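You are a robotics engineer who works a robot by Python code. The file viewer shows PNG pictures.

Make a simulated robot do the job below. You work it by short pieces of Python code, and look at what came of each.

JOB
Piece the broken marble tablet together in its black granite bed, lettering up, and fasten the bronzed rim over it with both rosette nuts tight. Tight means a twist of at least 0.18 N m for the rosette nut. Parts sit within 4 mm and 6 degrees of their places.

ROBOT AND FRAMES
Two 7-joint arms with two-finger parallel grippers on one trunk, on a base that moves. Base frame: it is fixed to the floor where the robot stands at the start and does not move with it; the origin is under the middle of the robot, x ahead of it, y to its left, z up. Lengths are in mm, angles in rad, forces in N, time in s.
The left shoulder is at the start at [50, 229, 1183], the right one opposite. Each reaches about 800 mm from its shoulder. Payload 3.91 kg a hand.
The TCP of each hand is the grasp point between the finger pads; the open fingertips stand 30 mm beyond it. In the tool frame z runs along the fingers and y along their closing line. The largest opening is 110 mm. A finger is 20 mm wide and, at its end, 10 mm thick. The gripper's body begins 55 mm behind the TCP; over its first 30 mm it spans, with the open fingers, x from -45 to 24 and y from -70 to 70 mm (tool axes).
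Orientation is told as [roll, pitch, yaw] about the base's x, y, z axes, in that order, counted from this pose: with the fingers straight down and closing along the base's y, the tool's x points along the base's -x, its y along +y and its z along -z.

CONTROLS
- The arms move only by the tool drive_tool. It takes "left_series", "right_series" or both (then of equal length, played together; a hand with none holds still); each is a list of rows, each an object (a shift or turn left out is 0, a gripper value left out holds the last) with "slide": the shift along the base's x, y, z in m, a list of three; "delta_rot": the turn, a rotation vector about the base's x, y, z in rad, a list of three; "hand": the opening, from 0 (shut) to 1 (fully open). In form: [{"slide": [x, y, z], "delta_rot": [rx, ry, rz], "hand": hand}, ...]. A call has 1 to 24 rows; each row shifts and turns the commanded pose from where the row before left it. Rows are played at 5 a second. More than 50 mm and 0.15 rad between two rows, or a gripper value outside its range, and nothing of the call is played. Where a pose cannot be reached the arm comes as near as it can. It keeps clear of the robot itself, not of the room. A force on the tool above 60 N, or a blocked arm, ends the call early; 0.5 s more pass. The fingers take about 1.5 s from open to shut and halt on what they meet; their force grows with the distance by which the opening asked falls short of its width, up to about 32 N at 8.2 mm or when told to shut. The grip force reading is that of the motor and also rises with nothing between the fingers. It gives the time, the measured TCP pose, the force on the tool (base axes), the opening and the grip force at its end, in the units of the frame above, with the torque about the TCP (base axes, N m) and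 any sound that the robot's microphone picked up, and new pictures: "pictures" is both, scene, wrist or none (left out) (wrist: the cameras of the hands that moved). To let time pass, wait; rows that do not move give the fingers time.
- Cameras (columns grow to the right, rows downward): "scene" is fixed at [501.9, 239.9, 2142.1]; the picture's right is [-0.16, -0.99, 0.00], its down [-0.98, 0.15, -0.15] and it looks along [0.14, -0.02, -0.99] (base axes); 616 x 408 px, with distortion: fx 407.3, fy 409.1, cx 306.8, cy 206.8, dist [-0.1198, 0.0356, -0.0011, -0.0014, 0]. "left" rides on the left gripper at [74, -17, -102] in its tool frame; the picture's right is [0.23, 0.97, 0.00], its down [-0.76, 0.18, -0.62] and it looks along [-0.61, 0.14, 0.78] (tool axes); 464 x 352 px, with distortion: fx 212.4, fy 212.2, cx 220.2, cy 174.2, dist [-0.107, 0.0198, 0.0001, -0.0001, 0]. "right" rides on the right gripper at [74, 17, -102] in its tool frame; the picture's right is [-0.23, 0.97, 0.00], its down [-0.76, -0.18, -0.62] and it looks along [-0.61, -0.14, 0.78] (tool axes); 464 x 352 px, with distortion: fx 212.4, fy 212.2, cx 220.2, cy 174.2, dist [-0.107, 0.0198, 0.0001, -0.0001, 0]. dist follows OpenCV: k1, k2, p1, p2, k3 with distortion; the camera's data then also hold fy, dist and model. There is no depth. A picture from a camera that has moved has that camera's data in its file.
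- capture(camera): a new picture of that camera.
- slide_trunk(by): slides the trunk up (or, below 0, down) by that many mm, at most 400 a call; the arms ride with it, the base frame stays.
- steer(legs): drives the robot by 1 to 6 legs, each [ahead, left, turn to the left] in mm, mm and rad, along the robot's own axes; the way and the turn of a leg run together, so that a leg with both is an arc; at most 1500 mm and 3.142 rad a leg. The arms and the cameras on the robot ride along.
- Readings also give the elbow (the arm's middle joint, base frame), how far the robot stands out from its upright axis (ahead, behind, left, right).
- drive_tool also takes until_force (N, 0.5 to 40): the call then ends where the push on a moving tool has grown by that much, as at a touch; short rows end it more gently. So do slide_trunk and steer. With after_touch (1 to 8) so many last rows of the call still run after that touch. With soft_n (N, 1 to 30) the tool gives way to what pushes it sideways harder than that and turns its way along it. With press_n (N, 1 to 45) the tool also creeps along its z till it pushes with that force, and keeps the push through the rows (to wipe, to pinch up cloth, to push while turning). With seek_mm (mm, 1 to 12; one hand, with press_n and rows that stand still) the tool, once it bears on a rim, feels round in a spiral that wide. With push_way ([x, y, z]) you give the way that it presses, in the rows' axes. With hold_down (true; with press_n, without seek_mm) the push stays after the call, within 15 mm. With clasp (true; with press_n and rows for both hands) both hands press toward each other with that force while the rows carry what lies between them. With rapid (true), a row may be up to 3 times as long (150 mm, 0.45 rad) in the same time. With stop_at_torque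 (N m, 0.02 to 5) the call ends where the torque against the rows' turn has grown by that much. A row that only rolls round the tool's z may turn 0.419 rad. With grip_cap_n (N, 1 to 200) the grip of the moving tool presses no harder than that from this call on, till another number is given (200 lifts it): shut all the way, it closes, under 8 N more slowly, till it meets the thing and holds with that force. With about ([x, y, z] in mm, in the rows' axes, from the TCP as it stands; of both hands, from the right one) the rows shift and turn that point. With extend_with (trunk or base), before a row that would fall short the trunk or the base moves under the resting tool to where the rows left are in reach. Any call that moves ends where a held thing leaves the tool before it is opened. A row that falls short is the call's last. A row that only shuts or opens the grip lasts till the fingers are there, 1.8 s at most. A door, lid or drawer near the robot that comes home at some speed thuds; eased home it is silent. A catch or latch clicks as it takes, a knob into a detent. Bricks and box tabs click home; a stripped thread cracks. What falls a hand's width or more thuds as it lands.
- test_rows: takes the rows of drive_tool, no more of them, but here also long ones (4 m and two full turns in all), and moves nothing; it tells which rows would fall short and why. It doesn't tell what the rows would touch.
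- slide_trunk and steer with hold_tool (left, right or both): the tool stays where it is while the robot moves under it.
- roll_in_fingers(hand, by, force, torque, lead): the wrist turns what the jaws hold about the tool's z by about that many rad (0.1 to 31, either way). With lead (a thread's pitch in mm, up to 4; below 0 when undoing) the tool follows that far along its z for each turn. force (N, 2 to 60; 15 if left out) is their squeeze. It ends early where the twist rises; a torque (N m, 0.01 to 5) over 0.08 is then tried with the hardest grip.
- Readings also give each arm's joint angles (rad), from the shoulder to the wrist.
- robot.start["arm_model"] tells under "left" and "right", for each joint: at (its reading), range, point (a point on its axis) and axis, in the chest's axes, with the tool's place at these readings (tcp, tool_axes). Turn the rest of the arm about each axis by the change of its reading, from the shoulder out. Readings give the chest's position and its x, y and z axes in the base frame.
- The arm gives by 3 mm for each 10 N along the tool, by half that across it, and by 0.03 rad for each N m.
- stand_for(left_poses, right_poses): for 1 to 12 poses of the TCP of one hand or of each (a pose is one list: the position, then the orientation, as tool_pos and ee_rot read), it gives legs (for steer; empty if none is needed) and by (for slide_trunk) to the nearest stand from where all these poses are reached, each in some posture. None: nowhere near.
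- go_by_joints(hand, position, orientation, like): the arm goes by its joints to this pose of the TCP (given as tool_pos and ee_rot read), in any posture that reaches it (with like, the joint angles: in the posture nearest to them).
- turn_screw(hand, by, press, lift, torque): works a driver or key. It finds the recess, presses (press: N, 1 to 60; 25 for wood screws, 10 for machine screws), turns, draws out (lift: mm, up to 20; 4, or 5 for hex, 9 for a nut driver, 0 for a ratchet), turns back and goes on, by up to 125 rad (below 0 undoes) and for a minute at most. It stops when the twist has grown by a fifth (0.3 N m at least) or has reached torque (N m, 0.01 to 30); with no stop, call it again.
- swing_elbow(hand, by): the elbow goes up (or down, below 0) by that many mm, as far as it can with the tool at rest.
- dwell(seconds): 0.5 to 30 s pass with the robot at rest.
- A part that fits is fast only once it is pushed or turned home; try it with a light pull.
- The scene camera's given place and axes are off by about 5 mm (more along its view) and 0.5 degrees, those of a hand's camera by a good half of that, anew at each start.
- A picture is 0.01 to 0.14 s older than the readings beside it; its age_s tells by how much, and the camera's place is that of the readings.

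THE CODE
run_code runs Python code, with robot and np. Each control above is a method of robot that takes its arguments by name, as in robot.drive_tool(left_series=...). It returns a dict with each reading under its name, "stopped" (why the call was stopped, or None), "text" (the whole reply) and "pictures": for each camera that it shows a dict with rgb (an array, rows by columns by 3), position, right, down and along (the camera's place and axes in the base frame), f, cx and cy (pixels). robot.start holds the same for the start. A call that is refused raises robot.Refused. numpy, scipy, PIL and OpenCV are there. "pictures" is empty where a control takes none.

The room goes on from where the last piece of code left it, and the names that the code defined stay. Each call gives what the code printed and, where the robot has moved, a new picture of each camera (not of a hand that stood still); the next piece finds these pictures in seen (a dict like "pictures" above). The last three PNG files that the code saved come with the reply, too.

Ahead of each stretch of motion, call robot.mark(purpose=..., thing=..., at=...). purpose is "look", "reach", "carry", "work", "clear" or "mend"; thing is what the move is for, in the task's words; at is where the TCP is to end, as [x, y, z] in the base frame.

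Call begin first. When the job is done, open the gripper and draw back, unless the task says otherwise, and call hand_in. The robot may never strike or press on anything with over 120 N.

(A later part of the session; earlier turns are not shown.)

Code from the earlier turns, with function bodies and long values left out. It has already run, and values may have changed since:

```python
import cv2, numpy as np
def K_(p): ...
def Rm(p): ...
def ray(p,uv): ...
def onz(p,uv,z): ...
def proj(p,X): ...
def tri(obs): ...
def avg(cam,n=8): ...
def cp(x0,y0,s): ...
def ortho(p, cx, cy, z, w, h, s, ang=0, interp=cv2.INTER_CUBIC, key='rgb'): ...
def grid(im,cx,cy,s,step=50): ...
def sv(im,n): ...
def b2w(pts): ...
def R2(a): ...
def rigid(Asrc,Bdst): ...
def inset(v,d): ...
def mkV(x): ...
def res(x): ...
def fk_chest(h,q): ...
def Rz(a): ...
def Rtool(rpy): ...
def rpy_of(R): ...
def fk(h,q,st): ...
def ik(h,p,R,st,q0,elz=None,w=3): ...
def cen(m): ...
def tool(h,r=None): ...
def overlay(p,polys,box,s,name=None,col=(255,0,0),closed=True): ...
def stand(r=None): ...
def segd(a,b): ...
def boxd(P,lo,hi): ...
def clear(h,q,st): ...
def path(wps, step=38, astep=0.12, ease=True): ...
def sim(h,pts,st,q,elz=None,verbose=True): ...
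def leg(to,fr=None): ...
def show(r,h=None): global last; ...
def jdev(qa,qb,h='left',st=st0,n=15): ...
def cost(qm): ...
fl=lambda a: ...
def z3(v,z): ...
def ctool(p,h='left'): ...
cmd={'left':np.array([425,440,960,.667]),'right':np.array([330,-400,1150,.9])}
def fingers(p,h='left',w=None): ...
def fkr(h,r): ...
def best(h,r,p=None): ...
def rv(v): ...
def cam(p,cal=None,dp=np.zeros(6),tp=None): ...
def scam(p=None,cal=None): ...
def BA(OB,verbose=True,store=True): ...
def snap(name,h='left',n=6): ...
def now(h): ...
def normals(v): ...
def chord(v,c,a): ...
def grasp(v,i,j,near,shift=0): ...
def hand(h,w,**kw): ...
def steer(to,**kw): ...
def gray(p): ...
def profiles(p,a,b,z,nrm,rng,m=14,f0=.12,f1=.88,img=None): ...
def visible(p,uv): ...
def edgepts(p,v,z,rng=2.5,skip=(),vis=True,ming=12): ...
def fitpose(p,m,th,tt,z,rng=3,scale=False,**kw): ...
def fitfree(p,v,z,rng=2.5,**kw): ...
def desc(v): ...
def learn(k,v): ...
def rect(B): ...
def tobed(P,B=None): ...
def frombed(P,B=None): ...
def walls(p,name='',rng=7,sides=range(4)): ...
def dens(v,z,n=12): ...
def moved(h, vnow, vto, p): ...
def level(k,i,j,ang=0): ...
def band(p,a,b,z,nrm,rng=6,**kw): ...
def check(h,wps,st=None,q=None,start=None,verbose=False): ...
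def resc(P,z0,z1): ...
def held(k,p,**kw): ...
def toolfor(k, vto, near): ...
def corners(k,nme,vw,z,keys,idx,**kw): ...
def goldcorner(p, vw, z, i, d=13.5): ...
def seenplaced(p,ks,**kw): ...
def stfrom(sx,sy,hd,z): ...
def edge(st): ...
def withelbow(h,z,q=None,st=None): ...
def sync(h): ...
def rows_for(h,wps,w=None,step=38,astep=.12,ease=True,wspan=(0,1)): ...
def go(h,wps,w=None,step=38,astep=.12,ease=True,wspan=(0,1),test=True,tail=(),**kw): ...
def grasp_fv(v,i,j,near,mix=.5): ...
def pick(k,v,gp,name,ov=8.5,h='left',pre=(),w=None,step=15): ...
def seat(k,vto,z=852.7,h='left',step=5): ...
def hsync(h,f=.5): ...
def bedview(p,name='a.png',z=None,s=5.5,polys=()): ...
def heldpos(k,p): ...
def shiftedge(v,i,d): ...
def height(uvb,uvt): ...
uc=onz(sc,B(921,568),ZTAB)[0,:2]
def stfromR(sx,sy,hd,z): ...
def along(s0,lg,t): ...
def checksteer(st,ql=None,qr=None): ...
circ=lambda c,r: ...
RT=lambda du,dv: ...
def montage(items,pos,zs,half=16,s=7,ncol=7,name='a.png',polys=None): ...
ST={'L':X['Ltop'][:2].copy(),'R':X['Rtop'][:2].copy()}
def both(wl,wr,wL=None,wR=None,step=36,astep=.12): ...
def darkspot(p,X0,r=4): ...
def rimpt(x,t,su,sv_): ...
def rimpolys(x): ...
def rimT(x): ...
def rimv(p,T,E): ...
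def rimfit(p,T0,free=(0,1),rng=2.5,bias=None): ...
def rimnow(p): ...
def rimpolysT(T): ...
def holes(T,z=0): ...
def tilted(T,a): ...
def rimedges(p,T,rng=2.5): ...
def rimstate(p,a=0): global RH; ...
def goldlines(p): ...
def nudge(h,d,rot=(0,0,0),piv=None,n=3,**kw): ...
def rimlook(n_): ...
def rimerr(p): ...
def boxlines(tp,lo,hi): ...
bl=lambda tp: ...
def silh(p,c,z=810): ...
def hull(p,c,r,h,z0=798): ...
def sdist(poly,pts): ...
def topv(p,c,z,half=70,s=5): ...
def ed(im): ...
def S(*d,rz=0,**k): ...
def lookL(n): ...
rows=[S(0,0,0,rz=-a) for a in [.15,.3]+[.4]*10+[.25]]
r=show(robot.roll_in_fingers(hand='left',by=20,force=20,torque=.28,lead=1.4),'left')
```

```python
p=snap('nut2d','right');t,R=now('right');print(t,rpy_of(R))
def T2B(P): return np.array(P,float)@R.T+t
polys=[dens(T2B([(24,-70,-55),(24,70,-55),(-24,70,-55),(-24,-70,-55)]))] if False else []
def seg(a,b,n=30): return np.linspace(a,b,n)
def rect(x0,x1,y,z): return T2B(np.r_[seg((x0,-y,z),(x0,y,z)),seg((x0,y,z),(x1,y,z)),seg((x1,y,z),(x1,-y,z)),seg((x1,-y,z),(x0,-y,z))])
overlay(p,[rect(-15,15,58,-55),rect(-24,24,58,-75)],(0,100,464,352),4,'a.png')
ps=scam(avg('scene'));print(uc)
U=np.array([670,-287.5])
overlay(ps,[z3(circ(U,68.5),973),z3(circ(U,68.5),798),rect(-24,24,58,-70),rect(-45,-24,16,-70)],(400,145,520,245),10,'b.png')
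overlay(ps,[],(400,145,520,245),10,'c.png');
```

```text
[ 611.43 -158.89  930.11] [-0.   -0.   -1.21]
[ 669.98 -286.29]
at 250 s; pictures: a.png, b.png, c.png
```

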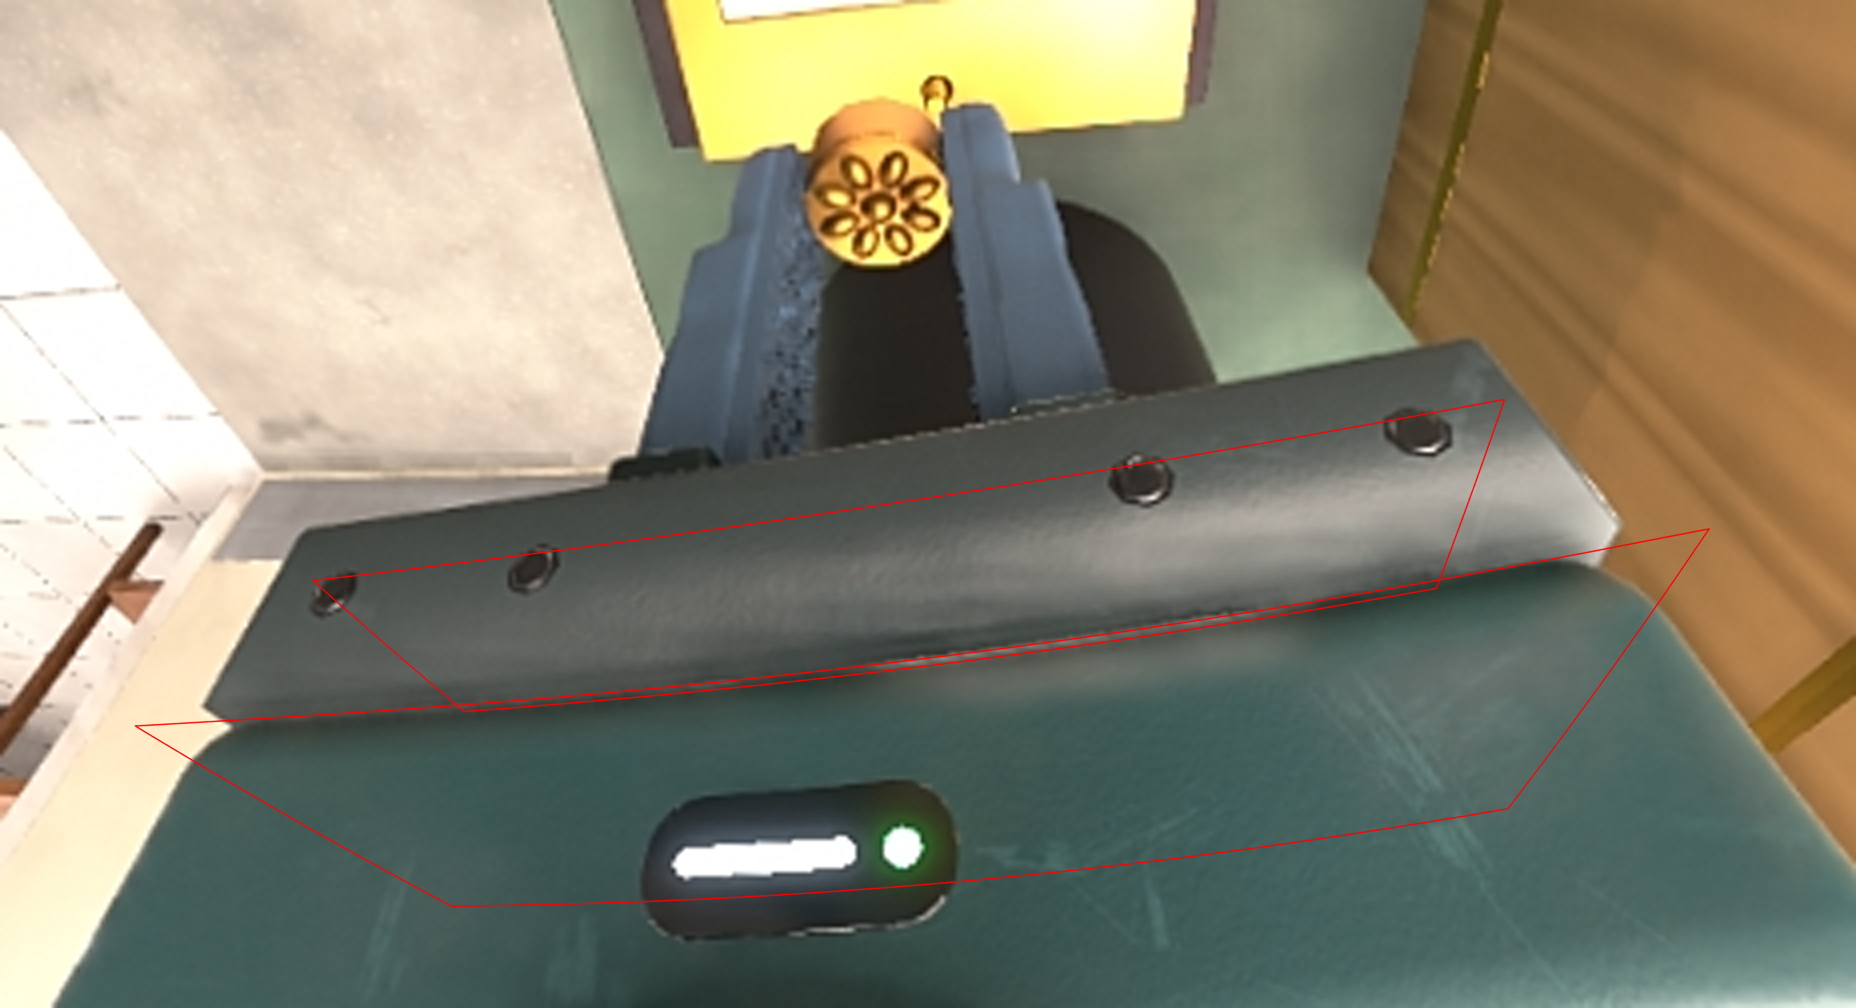

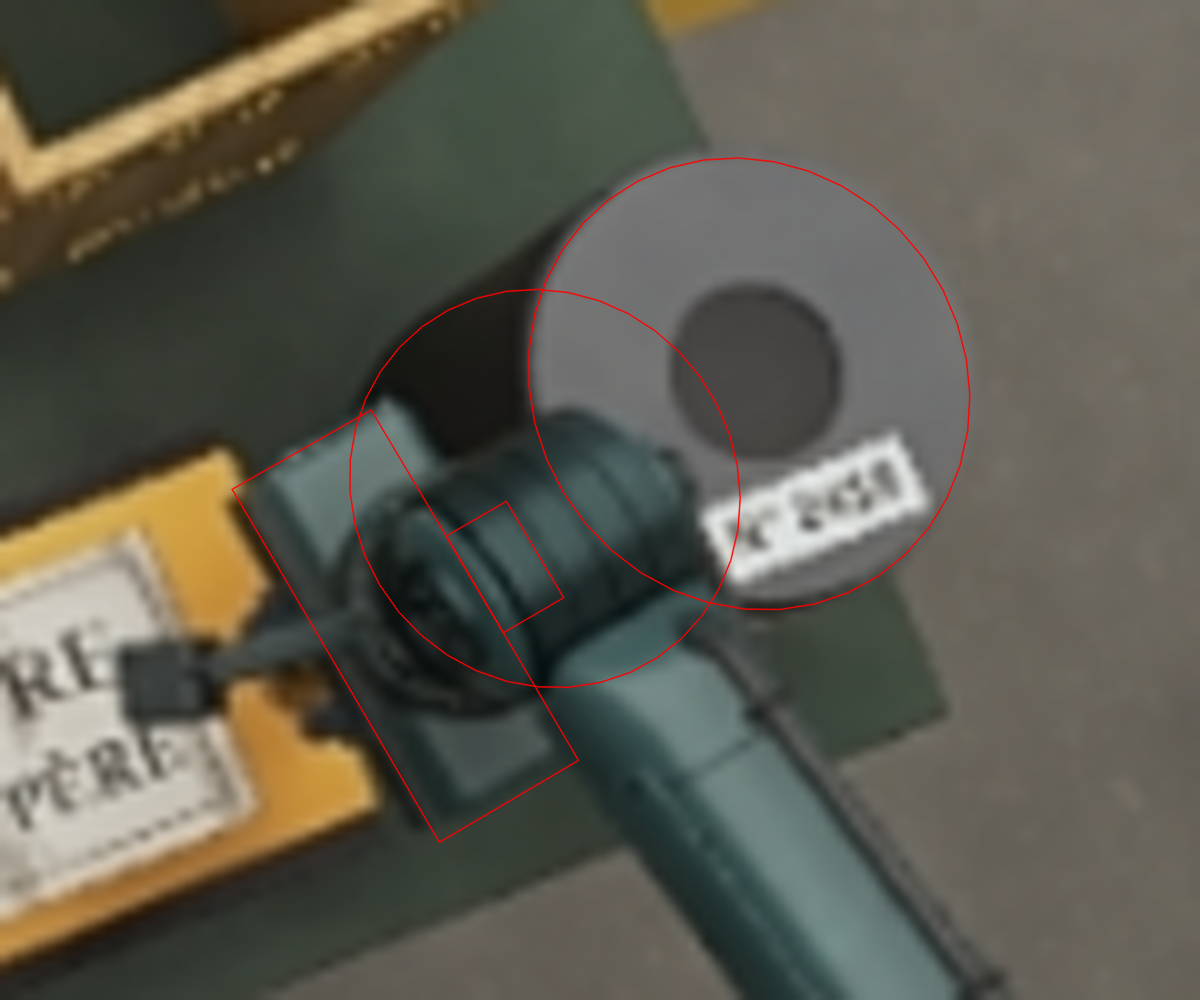

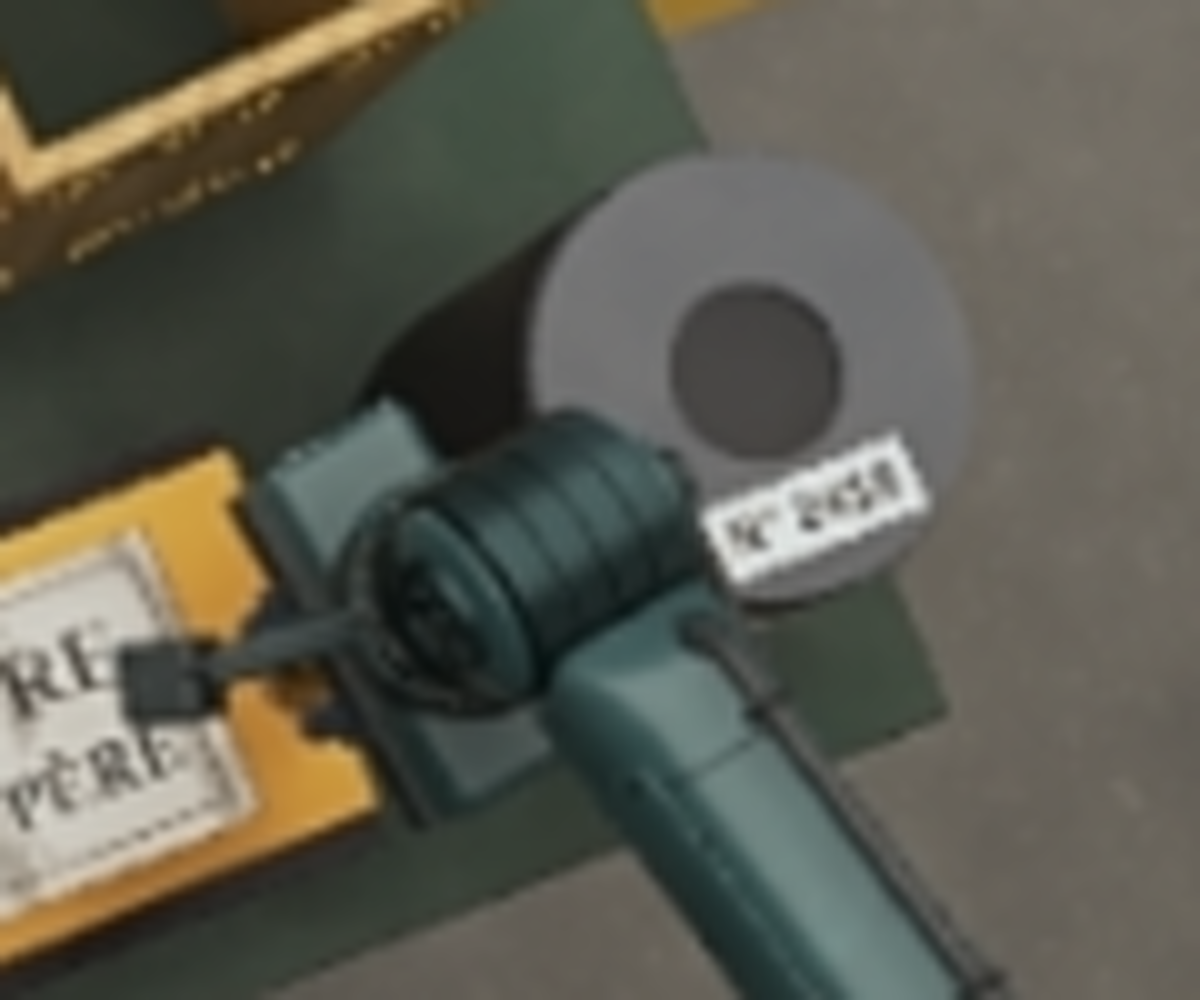

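```python
def rayT(uv):
    X=onz(p,[uv],800)[0];c=np.array(p['position']);return R.T@(c-t),R.T@(X-c)
for q in [(302,530),(1478,340)]:
    c,d=rayT(((q[0]+.5)/4-.5,(q[1]+.5)/4-.5+100));print('rail low',c+d*(-55-c[2])/d[2], c+d*(24-c[0])/d[0])
for q in [(203,708),(1620,522),(190,765),(1650,600),(60,1000),(1850,870)]:
    c,d=rayT(((q[0]+.5)/4-.5,(q[1]+.5)/4-.5+100));print('up',c+d*(21-c[0])/d[0], c+d*(24-c[0])/d[0])
# urn silhouette from the hand camera
P=[((a+.5)/4-.5,(b+.5)/4-.5+100) for a,b in [(1062,202),(1100,212),(1140,237),(1165,265),(1190,320),(1215,378),(825,285),(820,350),(815,440)]]
X=onz(p,P,798);c=np.array(p['position'])[:2]
for x in X:
    d=(x[:2]-c)/np.linalg.norm(x[:2]-c);print(x,np.linalg.norm(x[:2]-U),abs(d[0]*(U-c)[1]-d[1]*(U-c)[0]))
Sx=np.array([627.6,-171.5]);D=np.linalg.norm(U-Sx);print(D,np.arctan2(*(U-Sx)[::-1]))
for th in range(0,75,5):
    a=np.radians(th);q=np.array([D*np.cos(a),D*np.sin(a)])
    f=lambda hx,hy:np.hypot(max(q[0]-hx,0),max(q[1]-hy,0))-68.5
    print(th,'body',round(f(24,58),1),'wide',round(f(24,70),1),'block',round(f(45,16),1),'full',round(f(45,70),1))
```

```text
rail low [ 22.94 -53.06 -55.  ] [ 24.   -51.64 -55.96]
rail low [ 22.92  53.97 -55.  ] [ 24.    53.21 -55.98]
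up [ 21.   -55.37 -72.14] [ 24.   -51.36 -73.82]
up [ 21.    55.4  -71.73] [ 24.    53.28 -73.43]
up [ 21.   -53.25 -77.14] [ 24.   -49.36 -78.54]
up [ 21.    53.76 -77.37] [ 24.    51.73 -78.76]
up [ 21.   -53.12 -93.02] [ 24.   -49.23 -93.54]
up [ 21.    53.64 -92.46] [ 24.    51.62 -93.02]
[ 679.83 -221.59  798.  ] 66.63759311481482 40.88076023618082
[ 693.41 -223.72  798.  ] 67.93823871721656 54.387206349537244
[ 709.92 -231.69  798.  ] 68.6175587745023 65.08870623302195
[ 722.47 -241.98  798.  ] 69.46012643963178 69.30768417273676
[ 740.31 -265.07  798.  ] 73.80291741873546 69.55929332155293
[ 761.07 -292.51  798.  ] 91.21240341297754 69.51014719558039
[ 606.09 -265.5   798.  ] 67.59070909608921 63.33376382014008
[ 606.87 -296.33  798.  ] 63.7398576361022 63.3282625804536
[ 608.89 -346.39  798.  ] 84.87369865137927 62.744919329431774
123.50611320902297 -1.2203651144430283
0 body 31.0 wide 31.0 block 10.0 full 10.0
5 body 30.5 wide 30.5 block 9.5 full 9.5
10 body 29.1 wide 29.1 block 8.3 full 8.1
15 body 26.8 wide 26.8 block 7.5 full 5.8
20 body 23.6 wide 23.6 block 7.2 full 2.6
25 body 19.4 wide 19.4 block 7.6 full -1.6
30 body 14.5 wide 14.5 block 8.5 full -6.5
35 body 9.7 wide 8.7 block 10.0 full -12.3
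40 body 5.3 wide 2.7 block 12.0 full -18.0
45 body 1.3 wide -2.8 block 14.4 full -22.8
50 body -2.1 wide -7.9 block 17.3 full -26.2
55 body -4.8 wide -12.2 block 20.5 full -28.0
60 body -6.7 wide -15.7 block 24.0 full -27.9
65 body -7.6 wide -18.0 block 27.7 full -26.0
70 body -7.6 wide -19.0 block 31.6 full -22.4
at 250 s; pictures: none, as the robot has not moved
```

```python
cmd['left'][3]=-1.7;sync('left');sync('right');print(cmd)
wl=[[566,97.3,905,-1.7],[545,100,935,-1.6],[470,105,960,-1.3]]
c,q=check('left',wl);assert c>=15
robot.mark(purpose='carry',thing='rosette nut',at=[627.7,-171.4,921])
both(wl,[[627.7,-171.4,921,-.56]],step=30,astep=.12)
def lookR(n,box=None):
    p=snap(n,'right');t,R=now('right');c=(t+R[:,2]*(t[2]-838))[:2];print(t,rpy_of(R)*1000,c)
    overlay(p,[z3(circ(c,3.5),842.7),z3(circ(c,4),834)],box or (165,95,275,180),9,'right_n.png');return p
p=lookR('nut2e')
pl=snap('nut1h','left');c=(566.4,97.2);uv=proj(pl,[[*c,842]])[0].astype(int);print(uv)
```

```text
{'left': array([566.46,  97.29, 869.92,  -1.7 ]), 'right': array([ 611.43, -158.89,  930.11,   -1.21])}
worst (25, 'fore', 'rod', array([566. ,  97.3, 905.4,  -1.7])) ikerr 0.1 margin 0.02 end q [ 1.03 -0.35 -1.27  1.53  0.99 -1.99  0.37] elbow [ 482.25  384.09 1038.72]
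t 252.5 stopped None stand [ 185.2  277.1   -0.  1181.6]
left [469.7, 105.3, 960.5] [-0.001, -0.001, -1.3] F [0.3, 0.6, -0.3] T [-0.05, 0.05, 0.01] w 39.6 g 0.0
   q [1.321, -0.288, -1.484, 1.539, 1.325, -1.717, 0.499] elbow [520.9, 398.5, 1110.6] (58, 'fore', 'rod')
right [627.2, -172.6, 920.9] [0.0, -0.007, -0.562] F [0.7, -0.3, -0.9] T [-0.01, -0.04, -0.01] w 24.4 g 31.9
   q [1.705, 1.265, -1.963, 1.592, 1.604, -1.304, 0.874] elbow [347.6, -240.9, 1191.8] (0, 'hand', 'urn')
[ 627.68 -172.44  920.85] [  -0.12   -5.05 -561.32] [ 628.03 -172.67]
[289 141]
at 252 s; pictures: scene, right, left, right_n.png
```

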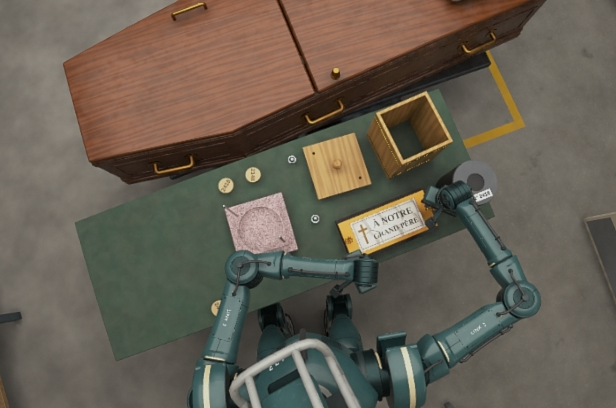

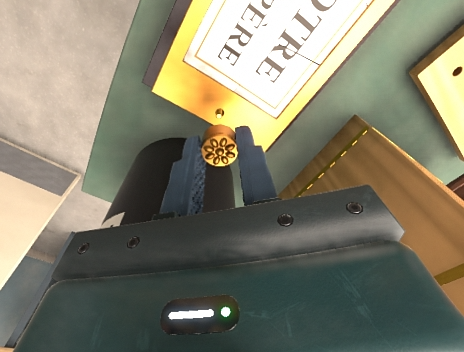

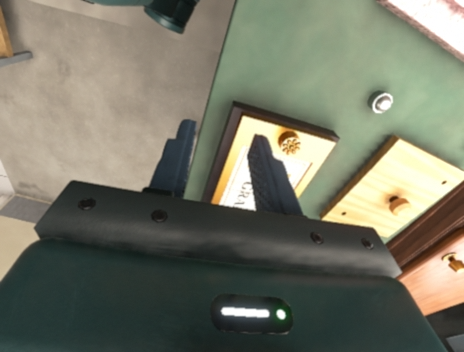

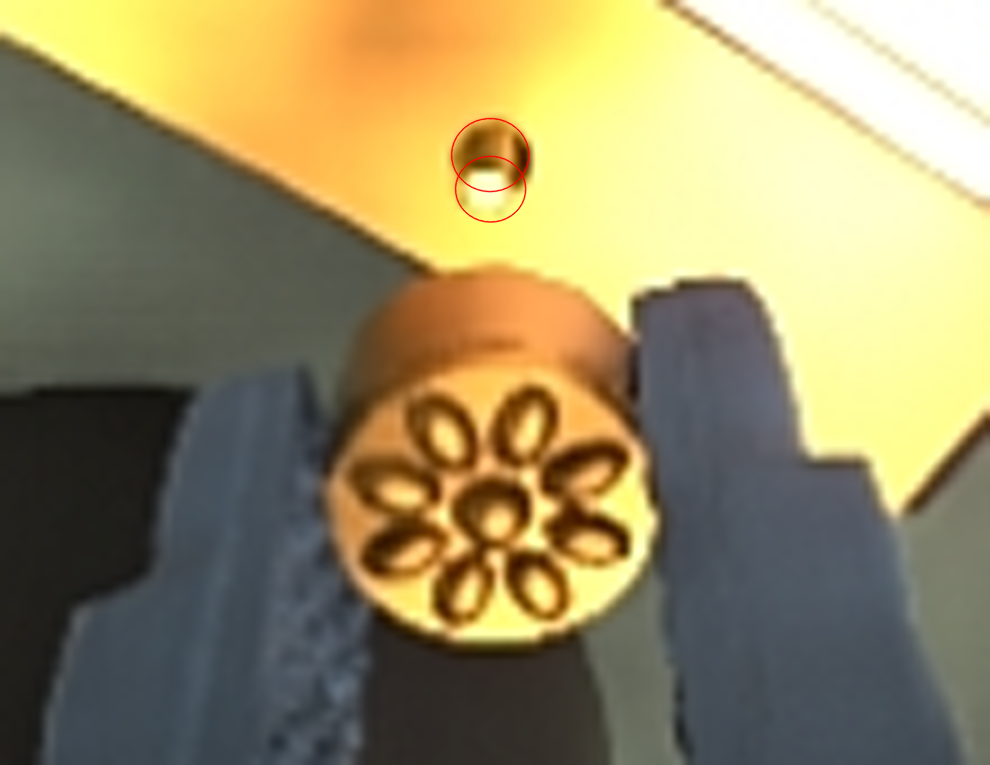

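```python
U2=np.array([672.5,-288.]);t,R=now('right')
overlay(p,[z3(circ(U2,66.4),z) for z in (798,850,900)],(80,110,280,250),6,'a.png')
ps=scam(avg('scene'))
overlay(ps,[z3(circ(U,68.5),973),rect(-23,23,54,-70),rect(-45,-24,16,-70)],(400,145,520,245),10,'b.png')
c=(566.4,97.2)
overlay(pl,[z3(circ(c,12.5),834),z3(circ(c,12.5),850),[[*c,850]]],(250,110,330,175),12,'c.png');
```

```text
at 252 s; pictures: a.png, b.png, c.png
```

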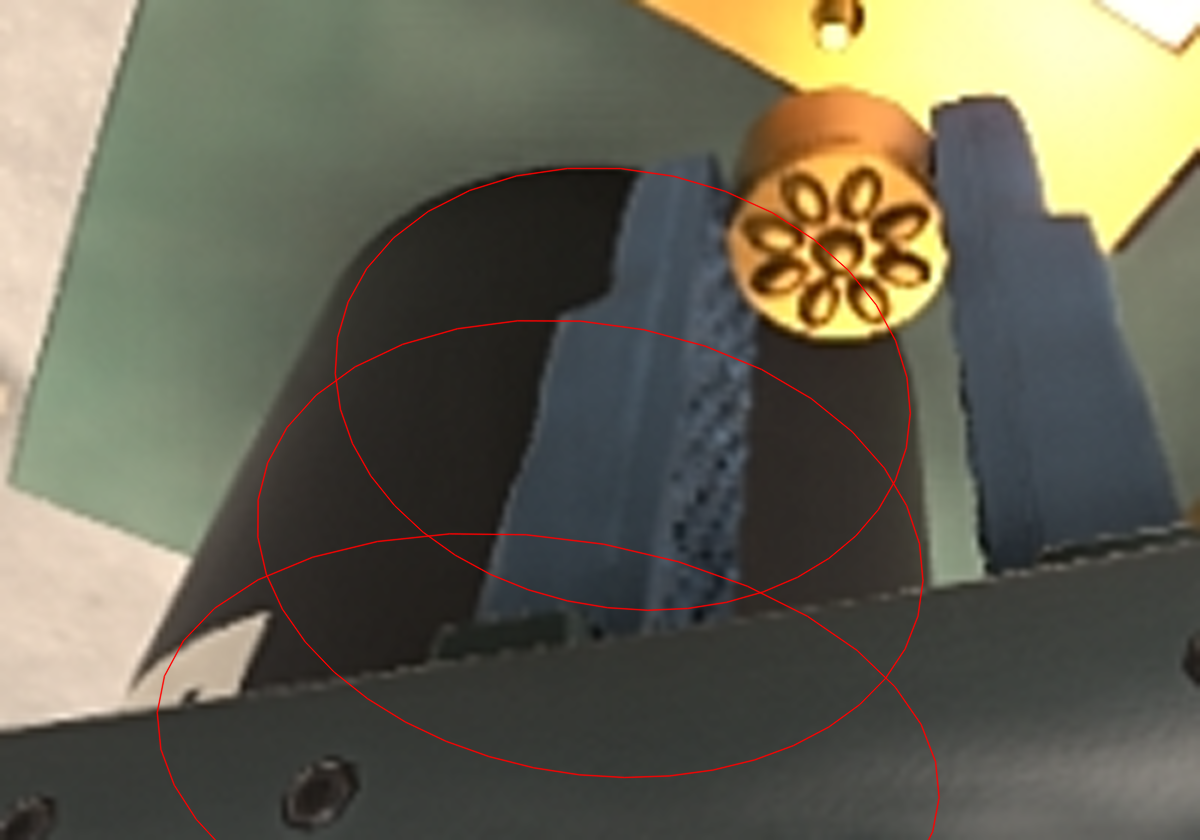

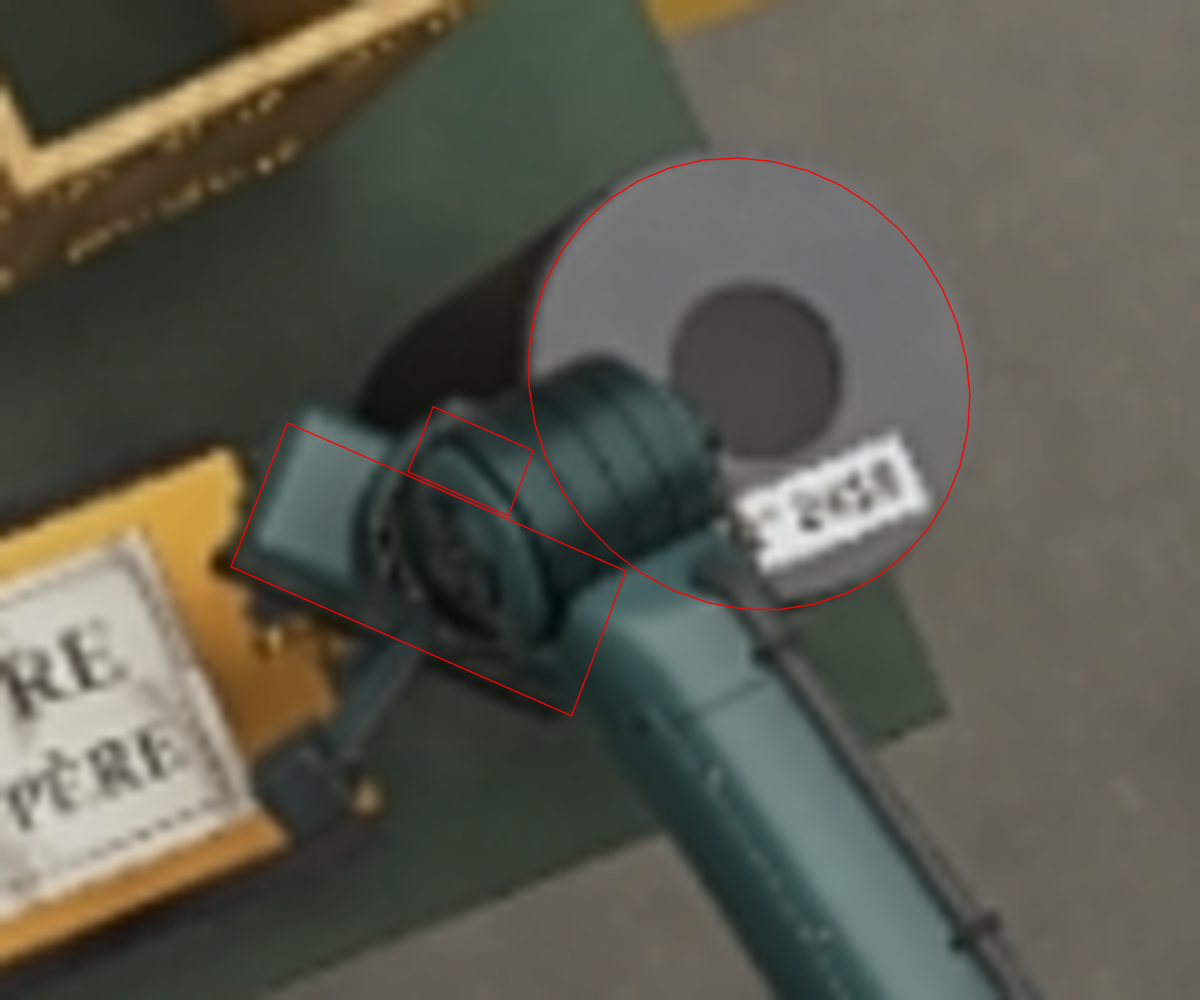

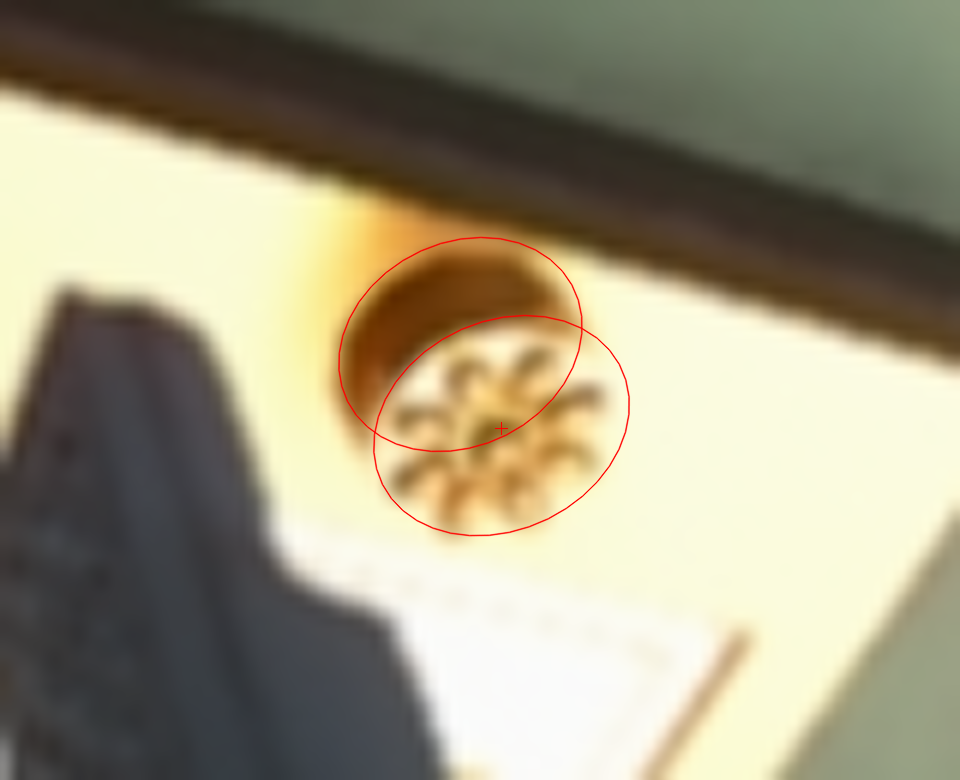

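```python
hsync('right',.8)
robot.mark(purpose='carry',thing='rosette nut',at=[628,-172.6,874])
r=go('right',[[627.9,-172.5,882,-.56]],step=6,until_force=3)
def edgeR(p,c):
    a,b=ed(topv(cam('nut2e'),np.array([628.1,-172.75]),834,80,6)),ed(topv(p,c,834,80,6))
    sv(np.dstack([np.clip(a/np.percentile(a,97.5),0,1),np.clip(b/np.percentile(b,97.5),0,1),0*a]).__mul__(255).astype(np.uint8),'b.png')
def lookR(n):
    p=snap(n,'right');t,R=now('right');c=(t+R[:,2]*35)[:2];print(t,rpy_of(R)*1000,c)
    overlay(p,[],(165,105,275,190),8,'right_n.png');edgeR(p,c);return p
p=lookR('nut2f')
```

```text
t 254.6 stopped None stand [ 185.3  277.    -0.  1181.6]
right [628.2, -171.1, 882.8] [-0.003, 0.003, -0.556] F [-0.6, -0.7, 0.0] T [-0.04, 0.0, 0.0] w 24.4 g 32.4
   q [1.616, 1.23, -1.977, 1.545, 1.597, -1.211, 0.862] elbow [353.0, -236.8, 1179.8] (-5, 'wr', 'urn')
   rows 9 cmd [ 627.9  -172.5   882.     -0.56] est [ 628.43 -172.19  882.98] [  -3.25    2.57 -555.74]
[ 628.43 -172.19  882.98] [  -3.25    2.57 -555.74] [ 628.29 -172.24]
at 255 s; pictures: scene, right, right_n.png, b.png
```

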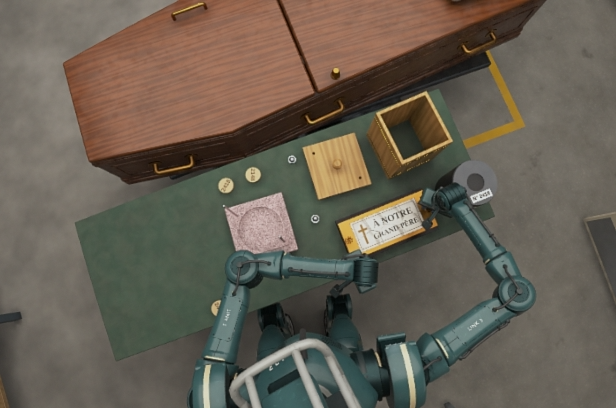

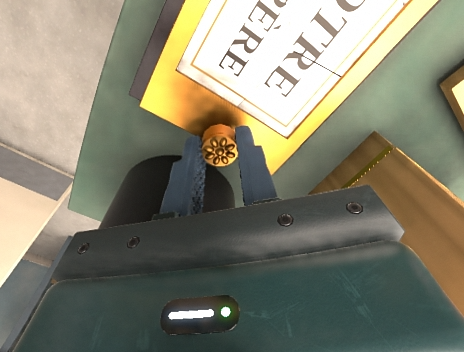

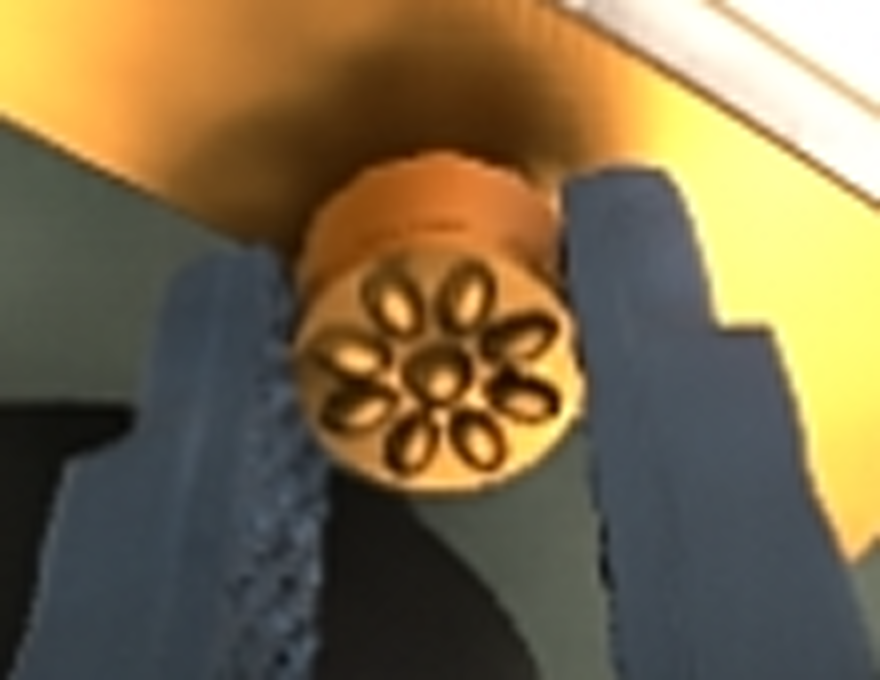

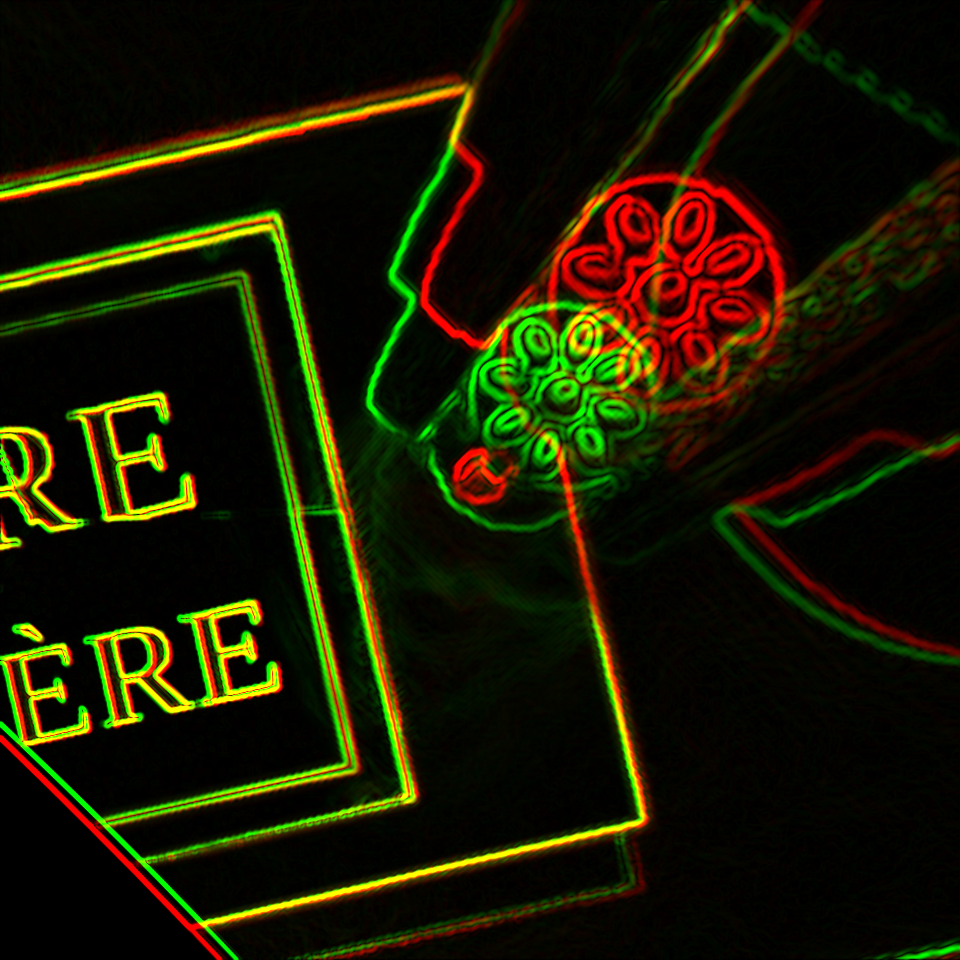

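```python
robot.mark(purpose='carry',thing='rosette nut',at=[628.2,-172.3,873.7])
r=show(robot.drive_tool(right_series=[S(0,0,-1.5)]*3+[S(0,0,-1)]*8,until_force=3),'right');print(r['text'][-200:])
p=lookR('nut2g2')
```

```text
t 257.2 stopped stopped in row 10 (right hand): the force on the tool changed by as much as was asked; the commanded pose now lies on the row's line, as far along as the tool got stand [ 185.2  277.1   -0.  1181.6]
right [628.2, -172.2, 872.7] [-0.001, 0.003, -0.556] F [-0.6, -0.2, -0.1] T [0.01, 0.0, 0.0] w 24.2 g 31.9
   q [1.592, 1.223, -1.979, 1.539, 1.592, -1.187, 0.864] elbow [355.1, -237.1, 1175.4] (-4, 'wr', 'urn')
 [0.0021, 1.0, 0.0], [0.0, 0.0, 1.0]]
stopped in row 10 (right hand): the force on the tool changed by as much as was asked; the commanded pose now lies on the row's line, as far along as the tool got
[ 627.81 -172.28  872.87] [  -1.98    2.78 -556.13] [ 627.69 -172.29]
at 257 s; pictures: scene, right, right_n.png, b.png
```

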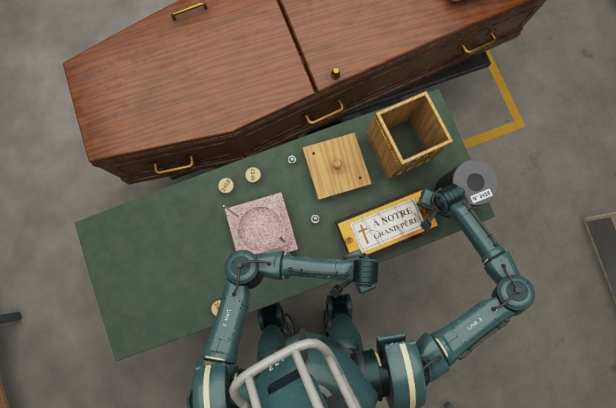

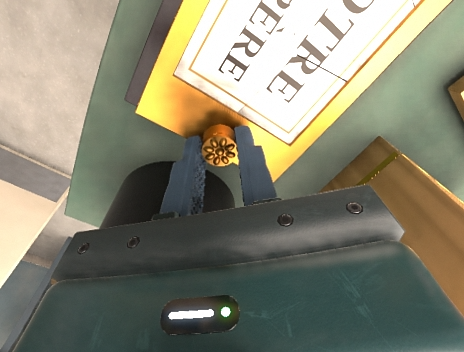

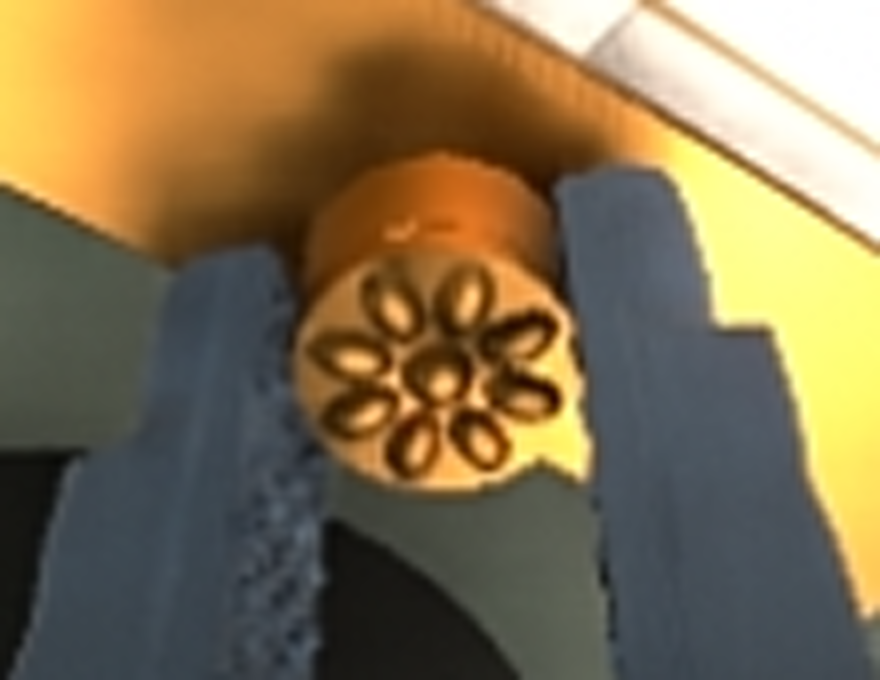

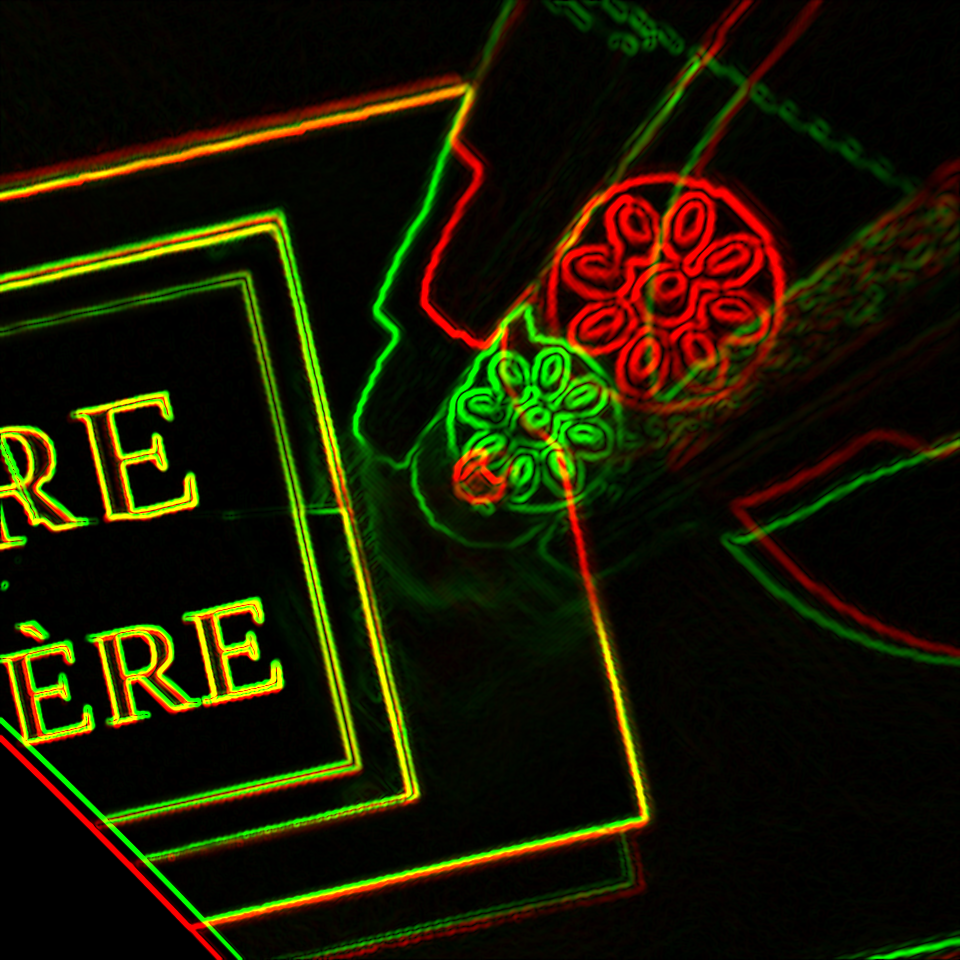

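```python
robot.mark(purpose='work',thing='rosette nut',at=[628,-172.3,869])
rows=[S(0,0,0,rz=-a) for a in [.08,.17,.22,.22,.22,.2,.13,.07]]
r=show(robot.drive_tool(right_series=rows,press_n=4,stop_at_torque=.12),'right');print(r['text'][-200:])
p=lookR('nut2h')
def urnclear(t,R,U=np.array([671,-288.]),r=68.5):
    q=R.T@(np.r_[U,950]-t);f=lambda x0,x1,hy:np.hypot(max(x0-q[0],q[0]-x1,0),max(abs(q[1])-hy,0))-r
    return round(f(-23,23,54),1),round(f(-45,0,16),1)
print(urnclear(*now('right')))
overlay(p,[z3(circ((671,-288),68),z) for z in (798,850,900)],(190,110,400,250),5,'a.png');
```

```text
t 259.1 stopped None stand [ 185.   277.2   -0.  1181.6]
right [628.1, -172.3, 872.5] [-0.001, 0.001, -1.869] F [-0.5, 0.5, 2.9] T [0.03, 0.03, 0.02] w 24.2 g 32.2
   q [1.531, 1.232, -1.897, 1.539, 1.569, -1.206, 2.176] elbow [352.3, -233.8, 1170.7] (-4, 'wr', 'urn')
 y, heading: [187.0, 275.0, -0.002]
stands out: [504.0, 295.0, 295.0, 574.0]
chest position: [185.0, 277.2, 1181.6]
chest axes: [[1.0, -0.0021, 0.0002], [0.0021, 1.0, -0.0001], [-0.0002, 0.0001, 1.0]]
[ 628.03 -172.16  873.08] [   -0.27     0.82 -1868.79] [ 628.03 -172.13]
(np.float64(9.5), np.float64(10.9))
at 259 s; pictures: scene, right, right_n.png, b.png, a.png
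```

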